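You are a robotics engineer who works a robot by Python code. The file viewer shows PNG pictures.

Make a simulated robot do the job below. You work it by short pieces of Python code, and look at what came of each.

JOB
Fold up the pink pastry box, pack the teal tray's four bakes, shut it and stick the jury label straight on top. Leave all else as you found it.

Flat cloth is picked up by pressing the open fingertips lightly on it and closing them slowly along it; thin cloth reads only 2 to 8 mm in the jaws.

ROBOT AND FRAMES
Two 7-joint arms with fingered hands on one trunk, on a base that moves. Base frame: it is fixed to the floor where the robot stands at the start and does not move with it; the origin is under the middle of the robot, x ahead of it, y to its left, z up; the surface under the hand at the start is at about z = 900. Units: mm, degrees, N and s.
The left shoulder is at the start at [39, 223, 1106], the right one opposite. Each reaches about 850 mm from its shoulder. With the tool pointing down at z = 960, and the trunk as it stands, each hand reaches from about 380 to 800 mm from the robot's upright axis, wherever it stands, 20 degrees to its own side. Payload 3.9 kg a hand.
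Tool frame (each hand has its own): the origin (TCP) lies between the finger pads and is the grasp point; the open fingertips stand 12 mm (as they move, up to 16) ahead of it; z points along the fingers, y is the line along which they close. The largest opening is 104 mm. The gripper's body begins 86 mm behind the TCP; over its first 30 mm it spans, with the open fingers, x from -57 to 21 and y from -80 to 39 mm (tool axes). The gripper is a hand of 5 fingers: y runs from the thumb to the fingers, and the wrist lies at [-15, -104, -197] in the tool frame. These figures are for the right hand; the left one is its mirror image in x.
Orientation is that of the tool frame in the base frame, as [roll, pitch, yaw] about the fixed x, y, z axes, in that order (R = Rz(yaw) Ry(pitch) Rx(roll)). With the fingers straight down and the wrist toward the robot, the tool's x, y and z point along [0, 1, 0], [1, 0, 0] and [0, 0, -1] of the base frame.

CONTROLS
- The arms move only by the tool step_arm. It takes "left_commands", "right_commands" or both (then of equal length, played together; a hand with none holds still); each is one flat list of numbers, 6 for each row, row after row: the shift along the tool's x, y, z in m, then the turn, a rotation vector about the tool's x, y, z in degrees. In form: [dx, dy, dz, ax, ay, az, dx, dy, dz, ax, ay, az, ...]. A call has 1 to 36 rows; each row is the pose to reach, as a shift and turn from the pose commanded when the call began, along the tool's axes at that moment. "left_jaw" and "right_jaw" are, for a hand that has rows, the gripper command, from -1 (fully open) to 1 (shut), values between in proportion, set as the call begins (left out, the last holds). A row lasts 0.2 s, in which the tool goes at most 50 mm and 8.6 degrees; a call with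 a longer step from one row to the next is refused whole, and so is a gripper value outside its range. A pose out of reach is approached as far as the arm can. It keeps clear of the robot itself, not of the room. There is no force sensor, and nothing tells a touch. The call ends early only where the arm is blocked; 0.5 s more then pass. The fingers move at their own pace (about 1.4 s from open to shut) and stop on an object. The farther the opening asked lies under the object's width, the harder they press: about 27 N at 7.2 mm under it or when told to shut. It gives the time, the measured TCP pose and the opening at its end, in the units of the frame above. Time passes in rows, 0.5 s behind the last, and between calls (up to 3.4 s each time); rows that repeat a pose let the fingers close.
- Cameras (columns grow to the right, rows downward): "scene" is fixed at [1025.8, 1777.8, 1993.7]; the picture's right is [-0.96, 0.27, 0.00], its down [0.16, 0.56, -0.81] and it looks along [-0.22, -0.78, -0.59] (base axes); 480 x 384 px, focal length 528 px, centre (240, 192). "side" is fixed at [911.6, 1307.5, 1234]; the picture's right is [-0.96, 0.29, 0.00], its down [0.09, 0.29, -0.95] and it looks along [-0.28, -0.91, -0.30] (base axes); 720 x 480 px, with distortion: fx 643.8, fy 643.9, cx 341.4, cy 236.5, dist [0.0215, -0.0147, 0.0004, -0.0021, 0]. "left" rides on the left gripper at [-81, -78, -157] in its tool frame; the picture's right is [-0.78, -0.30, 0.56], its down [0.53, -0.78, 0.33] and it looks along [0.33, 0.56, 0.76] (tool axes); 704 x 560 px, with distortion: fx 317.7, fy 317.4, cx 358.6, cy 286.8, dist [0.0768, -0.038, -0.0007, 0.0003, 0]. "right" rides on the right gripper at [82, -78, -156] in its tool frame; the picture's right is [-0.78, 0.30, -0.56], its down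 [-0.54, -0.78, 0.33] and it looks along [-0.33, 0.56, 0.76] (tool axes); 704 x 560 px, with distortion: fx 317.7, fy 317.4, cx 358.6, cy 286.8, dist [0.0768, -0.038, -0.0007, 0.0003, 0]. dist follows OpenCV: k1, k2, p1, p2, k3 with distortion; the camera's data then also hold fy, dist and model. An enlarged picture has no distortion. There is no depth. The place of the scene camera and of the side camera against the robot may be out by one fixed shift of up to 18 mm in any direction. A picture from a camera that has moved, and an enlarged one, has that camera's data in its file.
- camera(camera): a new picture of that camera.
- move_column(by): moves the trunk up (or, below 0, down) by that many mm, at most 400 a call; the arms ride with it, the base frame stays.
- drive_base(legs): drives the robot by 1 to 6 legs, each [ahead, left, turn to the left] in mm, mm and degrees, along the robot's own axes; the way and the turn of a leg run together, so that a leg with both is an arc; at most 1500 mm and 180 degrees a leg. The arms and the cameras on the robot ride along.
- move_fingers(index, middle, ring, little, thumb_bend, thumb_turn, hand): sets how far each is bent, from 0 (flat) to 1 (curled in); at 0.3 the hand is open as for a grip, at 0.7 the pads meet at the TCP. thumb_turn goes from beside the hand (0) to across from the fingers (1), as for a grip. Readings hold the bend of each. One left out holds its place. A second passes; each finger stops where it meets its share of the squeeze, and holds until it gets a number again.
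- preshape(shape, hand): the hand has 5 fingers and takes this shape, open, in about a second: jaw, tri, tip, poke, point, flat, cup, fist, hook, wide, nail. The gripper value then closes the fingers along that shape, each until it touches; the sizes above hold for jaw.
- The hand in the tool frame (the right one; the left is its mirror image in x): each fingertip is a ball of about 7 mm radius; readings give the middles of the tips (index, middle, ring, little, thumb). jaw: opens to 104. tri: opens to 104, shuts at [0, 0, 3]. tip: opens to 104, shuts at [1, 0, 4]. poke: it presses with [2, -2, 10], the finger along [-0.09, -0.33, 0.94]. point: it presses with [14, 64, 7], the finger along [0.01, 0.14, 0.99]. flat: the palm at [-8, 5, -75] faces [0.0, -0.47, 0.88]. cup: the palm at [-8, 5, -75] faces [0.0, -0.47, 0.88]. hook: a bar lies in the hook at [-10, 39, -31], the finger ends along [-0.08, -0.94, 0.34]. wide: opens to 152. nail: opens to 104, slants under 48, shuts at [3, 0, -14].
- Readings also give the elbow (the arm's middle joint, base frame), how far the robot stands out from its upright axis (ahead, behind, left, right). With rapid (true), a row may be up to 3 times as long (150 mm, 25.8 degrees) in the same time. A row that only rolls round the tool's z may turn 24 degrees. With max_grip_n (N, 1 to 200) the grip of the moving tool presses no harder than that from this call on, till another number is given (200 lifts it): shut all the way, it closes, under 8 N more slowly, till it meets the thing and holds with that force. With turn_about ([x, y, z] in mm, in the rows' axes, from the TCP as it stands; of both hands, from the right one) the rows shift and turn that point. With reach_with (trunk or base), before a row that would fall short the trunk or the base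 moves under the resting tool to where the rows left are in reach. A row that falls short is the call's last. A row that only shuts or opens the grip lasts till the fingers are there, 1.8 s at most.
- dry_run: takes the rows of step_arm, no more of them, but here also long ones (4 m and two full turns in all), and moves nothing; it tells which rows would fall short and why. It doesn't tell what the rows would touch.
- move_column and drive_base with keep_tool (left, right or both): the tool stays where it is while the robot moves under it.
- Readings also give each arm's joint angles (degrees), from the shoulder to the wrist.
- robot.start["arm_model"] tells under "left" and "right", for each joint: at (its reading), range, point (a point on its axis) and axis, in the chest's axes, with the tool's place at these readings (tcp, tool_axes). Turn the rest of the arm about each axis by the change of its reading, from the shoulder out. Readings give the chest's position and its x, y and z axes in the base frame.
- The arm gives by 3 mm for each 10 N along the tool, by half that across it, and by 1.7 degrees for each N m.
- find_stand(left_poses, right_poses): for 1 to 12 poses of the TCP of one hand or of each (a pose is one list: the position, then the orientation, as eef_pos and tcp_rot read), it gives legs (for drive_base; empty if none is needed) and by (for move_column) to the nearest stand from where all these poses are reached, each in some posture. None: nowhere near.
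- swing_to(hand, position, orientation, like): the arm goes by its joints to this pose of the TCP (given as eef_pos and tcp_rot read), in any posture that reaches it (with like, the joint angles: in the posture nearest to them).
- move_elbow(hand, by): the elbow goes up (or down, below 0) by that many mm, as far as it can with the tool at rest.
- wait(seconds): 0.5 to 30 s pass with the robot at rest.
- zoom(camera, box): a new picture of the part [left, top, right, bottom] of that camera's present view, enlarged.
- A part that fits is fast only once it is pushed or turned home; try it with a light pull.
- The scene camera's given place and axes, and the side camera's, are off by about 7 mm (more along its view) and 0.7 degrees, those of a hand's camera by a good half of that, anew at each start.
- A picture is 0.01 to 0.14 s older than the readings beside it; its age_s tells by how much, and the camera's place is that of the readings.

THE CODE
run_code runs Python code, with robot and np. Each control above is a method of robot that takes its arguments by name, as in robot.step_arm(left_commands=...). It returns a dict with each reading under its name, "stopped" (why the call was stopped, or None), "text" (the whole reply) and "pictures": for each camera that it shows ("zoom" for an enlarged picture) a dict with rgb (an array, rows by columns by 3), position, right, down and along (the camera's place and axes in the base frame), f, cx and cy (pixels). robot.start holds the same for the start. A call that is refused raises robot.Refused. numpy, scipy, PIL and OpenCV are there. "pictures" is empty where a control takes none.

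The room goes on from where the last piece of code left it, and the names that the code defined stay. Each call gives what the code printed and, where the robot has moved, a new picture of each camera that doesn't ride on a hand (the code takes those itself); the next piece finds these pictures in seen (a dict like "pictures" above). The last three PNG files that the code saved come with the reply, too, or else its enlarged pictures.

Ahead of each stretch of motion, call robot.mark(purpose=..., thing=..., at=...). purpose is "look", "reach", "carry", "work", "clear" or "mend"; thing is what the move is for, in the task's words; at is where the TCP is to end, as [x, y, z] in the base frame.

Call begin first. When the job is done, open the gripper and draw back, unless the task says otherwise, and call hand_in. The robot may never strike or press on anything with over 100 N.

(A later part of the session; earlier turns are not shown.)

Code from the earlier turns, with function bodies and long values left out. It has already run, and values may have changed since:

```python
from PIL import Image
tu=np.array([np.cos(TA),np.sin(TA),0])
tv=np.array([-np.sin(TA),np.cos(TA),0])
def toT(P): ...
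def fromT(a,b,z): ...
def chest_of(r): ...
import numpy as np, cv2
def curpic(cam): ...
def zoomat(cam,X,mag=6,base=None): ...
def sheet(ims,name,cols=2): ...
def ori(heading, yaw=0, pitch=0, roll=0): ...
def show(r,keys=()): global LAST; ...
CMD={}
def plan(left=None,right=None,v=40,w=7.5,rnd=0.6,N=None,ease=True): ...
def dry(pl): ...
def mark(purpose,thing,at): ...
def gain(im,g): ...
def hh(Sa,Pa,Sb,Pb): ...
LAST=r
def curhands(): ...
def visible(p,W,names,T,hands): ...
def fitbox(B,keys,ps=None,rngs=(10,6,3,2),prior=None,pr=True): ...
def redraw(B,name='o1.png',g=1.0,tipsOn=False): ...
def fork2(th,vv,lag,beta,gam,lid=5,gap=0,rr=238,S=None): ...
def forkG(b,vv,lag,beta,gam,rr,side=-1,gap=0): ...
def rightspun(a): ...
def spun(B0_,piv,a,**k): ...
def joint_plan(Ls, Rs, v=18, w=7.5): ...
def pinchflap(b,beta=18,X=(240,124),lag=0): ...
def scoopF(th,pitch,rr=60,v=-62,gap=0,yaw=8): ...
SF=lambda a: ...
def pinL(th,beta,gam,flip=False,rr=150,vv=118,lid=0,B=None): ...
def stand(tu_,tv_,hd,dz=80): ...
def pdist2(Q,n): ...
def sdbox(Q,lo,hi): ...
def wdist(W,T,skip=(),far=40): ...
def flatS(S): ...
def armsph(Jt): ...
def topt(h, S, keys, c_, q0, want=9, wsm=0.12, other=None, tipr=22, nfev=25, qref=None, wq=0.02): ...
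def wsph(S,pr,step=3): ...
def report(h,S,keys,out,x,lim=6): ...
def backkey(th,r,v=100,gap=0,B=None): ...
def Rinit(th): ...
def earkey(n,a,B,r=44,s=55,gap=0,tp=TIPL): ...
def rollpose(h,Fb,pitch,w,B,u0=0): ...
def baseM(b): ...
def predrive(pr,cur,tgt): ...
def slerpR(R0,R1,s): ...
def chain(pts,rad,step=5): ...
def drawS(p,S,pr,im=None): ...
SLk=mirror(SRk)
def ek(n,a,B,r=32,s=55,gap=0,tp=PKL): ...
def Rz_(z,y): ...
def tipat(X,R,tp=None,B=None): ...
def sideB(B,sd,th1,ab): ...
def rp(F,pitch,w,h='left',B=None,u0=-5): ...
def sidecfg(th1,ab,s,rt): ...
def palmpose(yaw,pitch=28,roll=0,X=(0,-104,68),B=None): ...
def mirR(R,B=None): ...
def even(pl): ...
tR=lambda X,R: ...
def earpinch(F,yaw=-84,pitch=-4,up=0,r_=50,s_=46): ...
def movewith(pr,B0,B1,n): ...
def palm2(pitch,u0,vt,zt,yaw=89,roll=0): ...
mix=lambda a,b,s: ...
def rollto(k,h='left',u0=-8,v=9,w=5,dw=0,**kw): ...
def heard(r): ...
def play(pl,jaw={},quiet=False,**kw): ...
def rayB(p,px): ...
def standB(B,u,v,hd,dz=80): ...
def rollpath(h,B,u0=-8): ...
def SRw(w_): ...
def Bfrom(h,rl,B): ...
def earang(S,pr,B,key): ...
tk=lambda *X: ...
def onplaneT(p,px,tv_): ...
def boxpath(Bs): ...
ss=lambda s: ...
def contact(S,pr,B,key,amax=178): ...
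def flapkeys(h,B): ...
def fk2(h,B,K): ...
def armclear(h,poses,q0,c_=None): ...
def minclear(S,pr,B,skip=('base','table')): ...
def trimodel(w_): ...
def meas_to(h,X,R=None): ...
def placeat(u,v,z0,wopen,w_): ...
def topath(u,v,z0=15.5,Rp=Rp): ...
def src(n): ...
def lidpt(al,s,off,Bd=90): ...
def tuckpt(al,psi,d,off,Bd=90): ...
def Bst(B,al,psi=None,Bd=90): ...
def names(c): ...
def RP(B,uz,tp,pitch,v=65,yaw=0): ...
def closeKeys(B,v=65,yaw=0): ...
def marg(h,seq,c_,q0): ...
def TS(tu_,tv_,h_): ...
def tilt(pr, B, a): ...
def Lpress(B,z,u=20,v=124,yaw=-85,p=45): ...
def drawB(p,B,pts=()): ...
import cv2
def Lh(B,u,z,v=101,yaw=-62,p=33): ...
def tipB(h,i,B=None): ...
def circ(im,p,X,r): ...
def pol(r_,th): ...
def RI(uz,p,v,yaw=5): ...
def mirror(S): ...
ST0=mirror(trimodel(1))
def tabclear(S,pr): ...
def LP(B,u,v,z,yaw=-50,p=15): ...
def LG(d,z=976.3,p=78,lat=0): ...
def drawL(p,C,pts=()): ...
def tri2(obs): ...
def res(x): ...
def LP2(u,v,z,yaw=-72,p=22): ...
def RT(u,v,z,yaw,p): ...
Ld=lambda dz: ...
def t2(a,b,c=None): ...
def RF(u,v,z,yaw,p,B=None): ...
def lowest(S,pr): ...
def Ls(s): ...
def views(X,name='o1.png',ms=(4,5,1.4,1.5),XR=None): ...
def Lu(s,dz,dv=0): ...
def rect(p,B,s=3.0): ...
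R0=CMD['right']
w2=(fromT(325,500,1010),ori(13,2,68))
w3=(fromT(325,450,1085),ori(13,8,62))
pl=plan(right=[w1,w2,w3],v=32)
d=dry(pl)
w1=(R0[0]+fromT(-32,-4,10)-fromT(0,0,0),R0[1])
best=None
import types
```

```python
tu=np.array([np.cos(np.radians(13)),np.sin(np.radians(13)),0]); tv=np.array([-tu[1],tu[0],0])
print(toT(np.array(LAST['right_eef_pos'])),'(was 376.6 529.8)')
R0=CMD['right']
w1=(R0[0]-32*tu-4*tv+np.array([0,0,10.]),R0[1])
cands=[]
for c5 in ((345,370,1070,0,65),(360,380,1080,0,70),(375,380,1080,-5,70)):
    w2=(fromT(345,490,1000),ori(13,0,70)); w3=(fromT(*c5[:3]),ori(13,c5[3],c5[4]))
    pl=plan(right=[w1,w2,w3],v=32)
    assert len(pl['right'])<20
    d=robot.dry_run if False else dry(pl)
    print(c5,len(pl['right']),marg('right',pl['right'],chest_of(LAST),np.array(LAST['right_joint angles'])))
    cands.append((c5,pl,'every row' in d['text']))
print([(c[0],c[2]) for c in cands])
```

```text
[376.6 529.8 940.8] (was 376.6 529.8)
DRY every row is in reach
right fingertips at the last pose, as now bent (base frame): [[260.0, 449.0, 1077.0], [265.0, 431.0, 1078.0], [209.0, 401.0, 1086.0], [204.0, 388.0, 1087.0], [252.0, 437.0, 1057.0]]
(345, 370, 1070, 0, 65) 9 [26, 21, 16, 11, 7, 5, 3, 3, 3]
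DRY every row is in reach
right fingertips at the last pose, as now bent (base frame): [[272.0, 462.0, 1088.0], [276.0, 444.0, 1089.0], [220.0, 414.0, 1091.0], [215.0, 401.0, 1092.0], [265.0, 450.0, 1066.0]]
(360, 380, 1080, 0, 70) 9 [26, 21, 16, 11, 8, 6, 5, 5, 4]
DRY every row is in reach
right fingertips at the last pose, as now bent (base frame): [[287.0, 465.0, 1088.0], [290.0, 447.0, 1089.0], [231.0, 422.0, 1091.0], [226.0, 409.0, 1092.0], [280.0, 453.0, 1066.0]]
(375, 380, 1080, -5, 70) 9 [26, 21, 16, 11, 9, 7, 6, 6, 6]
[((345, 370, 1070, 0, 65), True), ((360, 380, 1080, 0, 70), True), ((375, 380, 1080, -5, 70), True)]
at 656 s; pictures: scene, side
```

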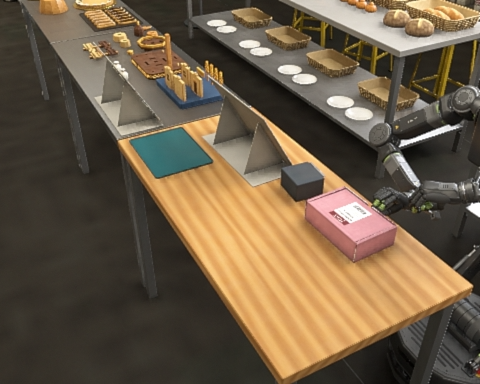

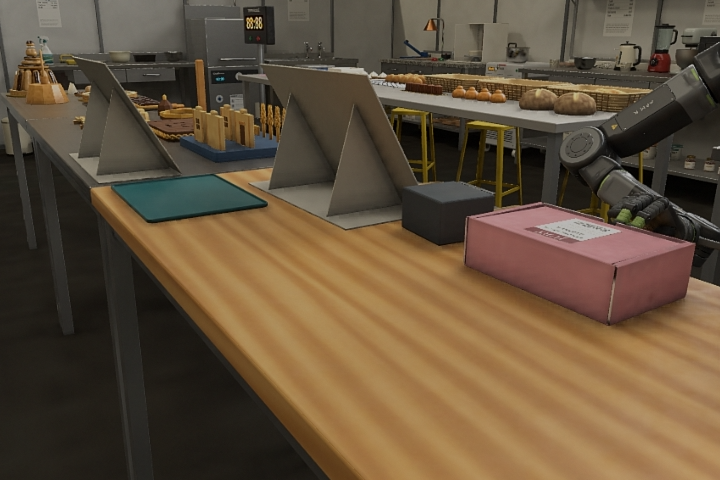

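```python
best=cands[1][1]
print([toT(q[0]).round().tolist() for q in best['right']])
mark('clear','the packed pink box',best['right'][-1][0])
play(best)
show(robot.preshape(shape='jaw',hand='right'))
show(robot.preshape(shape='jaw',hand='left'))
XB=fromT(475,520,960)
views(XB,ms=(2.6,4,1.6,1))
pz=zoomat('side',fromT(480,520,975),5.5); Image.fromarray(cv2.resize(np.ascontiguousarray(gain(pz['rgb'],1.4)),None,fx=2,fy=2,interpolation=cv2.INTER_CUBIC)).save('o2.png')
s0=robot.start['pictures']
sheet([np.ascontiguousarray(s0['side']['rgb']),np.ascontiguousarray(curpic('side')['rgb']),cv2.resize(np.ascontiguousarray(s0['scene']['rgb']),None,fx=1.5,fy=1.5),cv2.resize(np.ascontiguousarray(curpic('scene')['rgb']),None,fx=1.5,fy=1.5)],'o3.png',2)
```

```text
[[367.0, 528.0, 944.0], [348.0, 521.0, 957.0], [345.0, 504.0, 980.0], [346.0, 484.0, 1003.0], [349.0, 460.0, 1022.0], [352.0, 436.0, 1040.0], [356.0, 411.0, 1058.0], [359.0, 388.0, 1074.0], [360.0, 380.0, 1080.0]]
t 658.9 stopped: None | base [-223.6, 624.2, 11.4] chest [-246.9, 621.4, 1188.4]
left T [ 399.2  699.6 1079.9] rot [155.5, -0.2, 52.9] w 0.0 poke q [103, 51, -98, 119, 64, -32, 38] elbT [ 172. 1118. 1230.]
right T [ 361.9  379.6 1078.8] rot [110.1, -0.1, 103.5] w 7.5 tri q [49, 79, -80, 139, -56, -68, 114] elbT [ -16.  119. 1137.]
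>> right joints allow a turn about the tool's z of: [130.0, -280.0]
right rows 9 meas-cmd T [ 1.9 -0.4 -1.2] ang 0.52
t 659.8 stopped: None | base [-223.6, 624.2, 11.4] chest [-247.0, 621.3, 1188.4]
left T [ 399.2  699.5 1080. ] rot [155.5, -0.3, 53.0] w 0.0 poke q [103, 51, -98, 119, 64, -32, 38] elbT [ 172. 1118. 1230.]
right T [ 361.4  379.4 1078.9] rot [110.2, 0.0, 103.3] w 97.0 jaw q [49, 79, -80, 139, -56, -68, 114] elbT [ -15.  114. 1137.]
t 660.8 stopped: None | base [-223.6, 624.2, 11.4] chest [-247.0, 621.3, 1188.4]
left T [ 399.2  699.5 1079.9] rot [155.5, -0.2, 52.9] w 94.5 jaw q [103, 51, -98, 119, 64, -32, 38] elbT [ 172. 1118. 1230.]
right T [ 361.4  379.4 1078.9] rot [110.2, 0.0, 103.3] w 96.3 jaw q [49, 79, -80, 139, -56, -68, 114] elbT [ -15.  114. 1137.]
at 665 s; pictures: scene, side, o1.png, o2.png, o3.png
```

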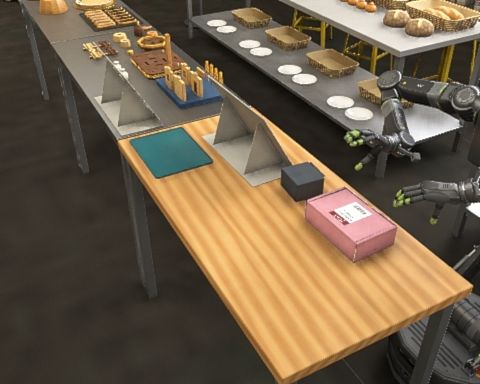

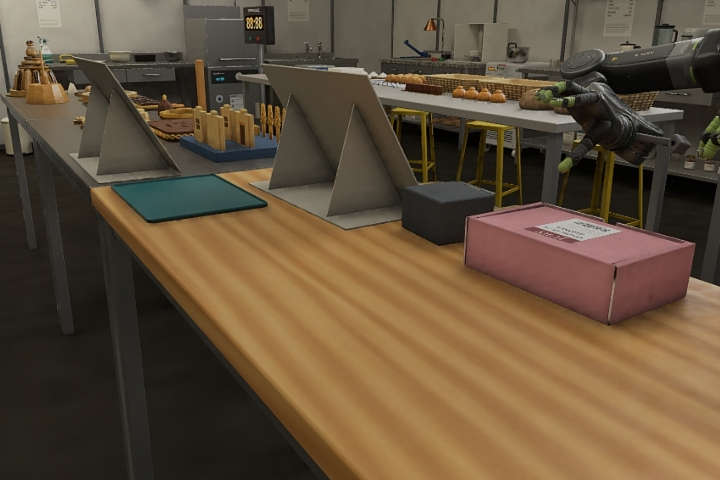

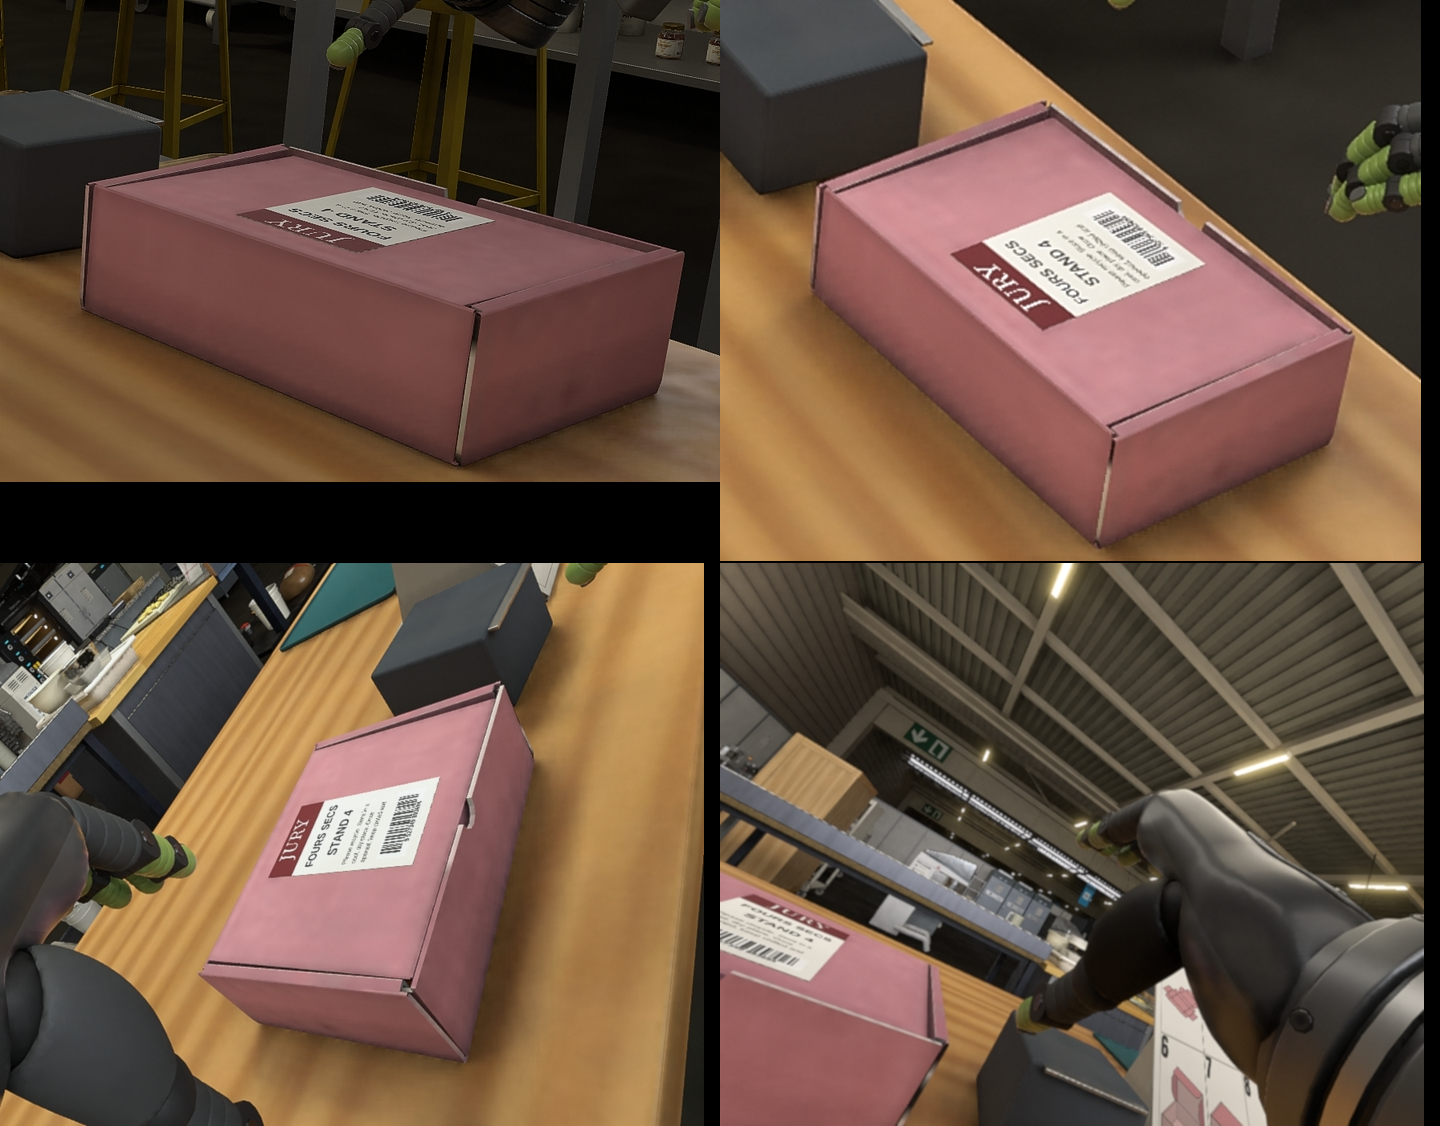

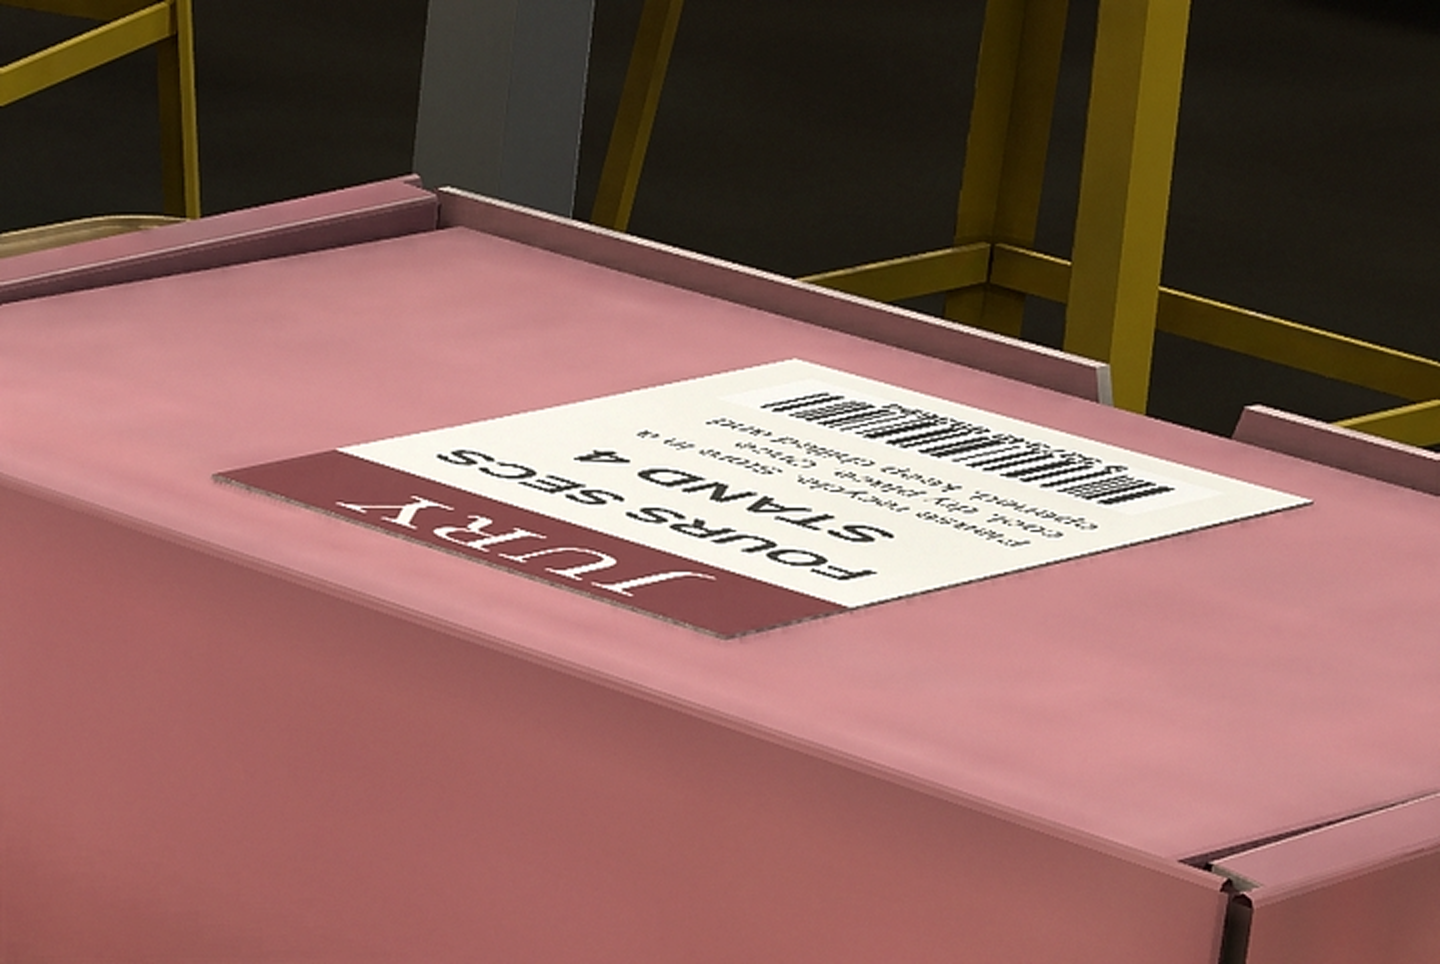

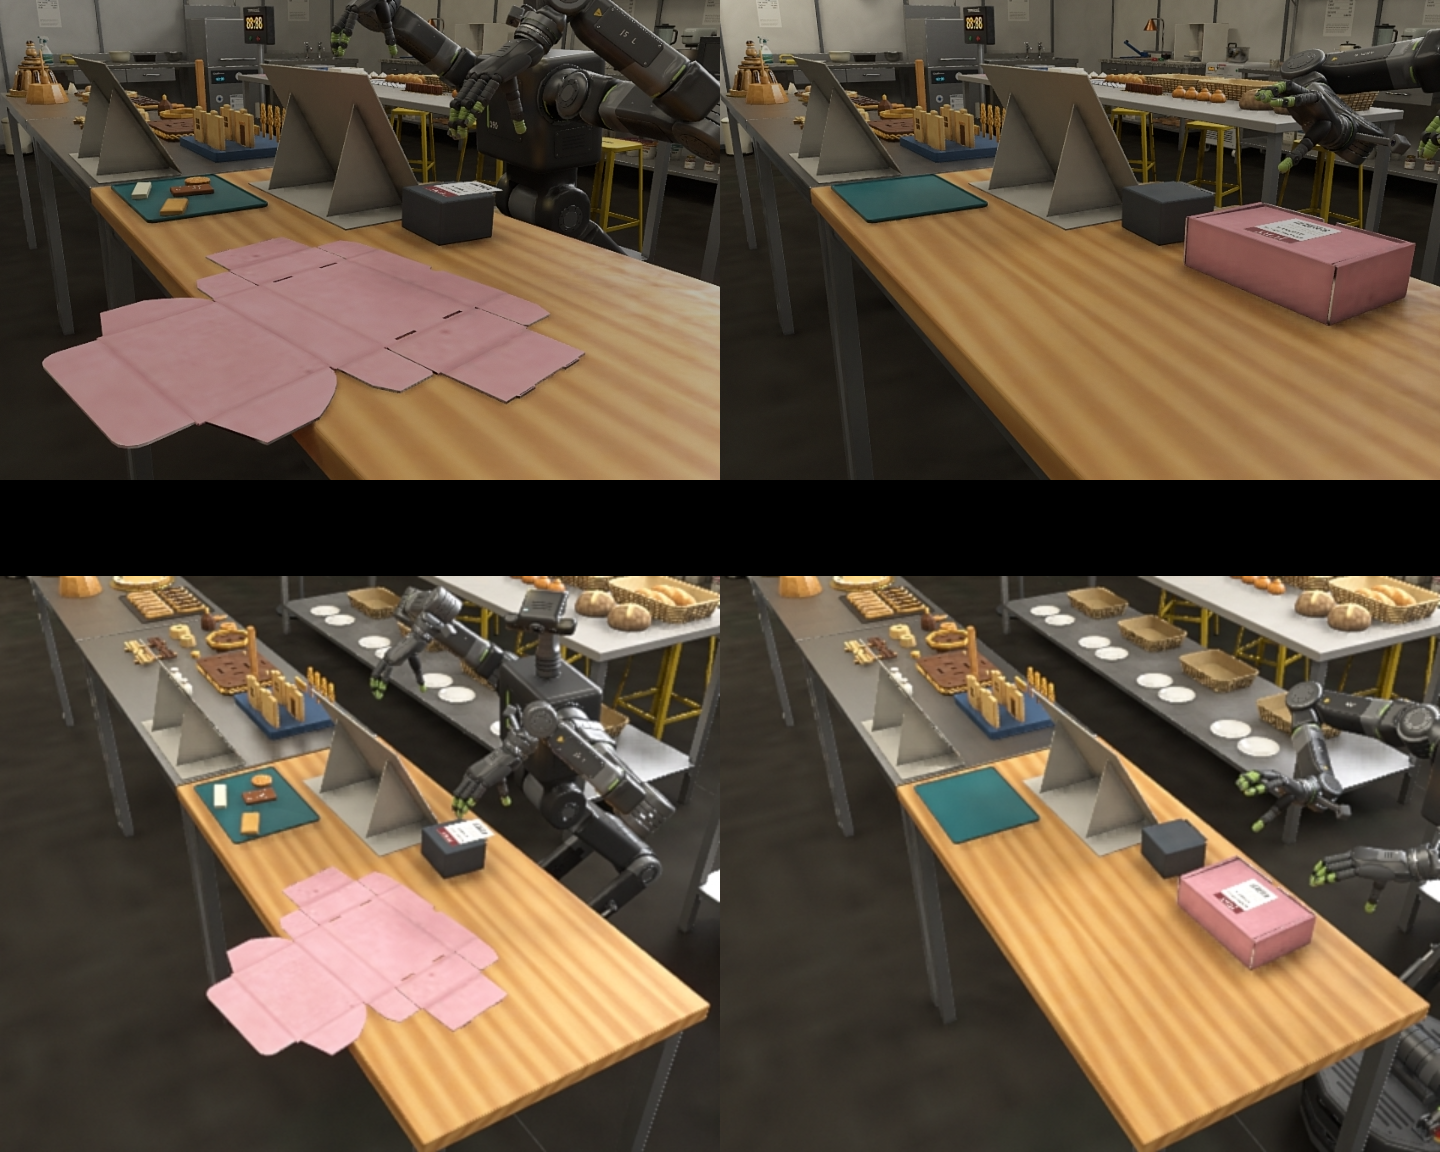

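Request:
hand_in()

```text
Handed in.
```

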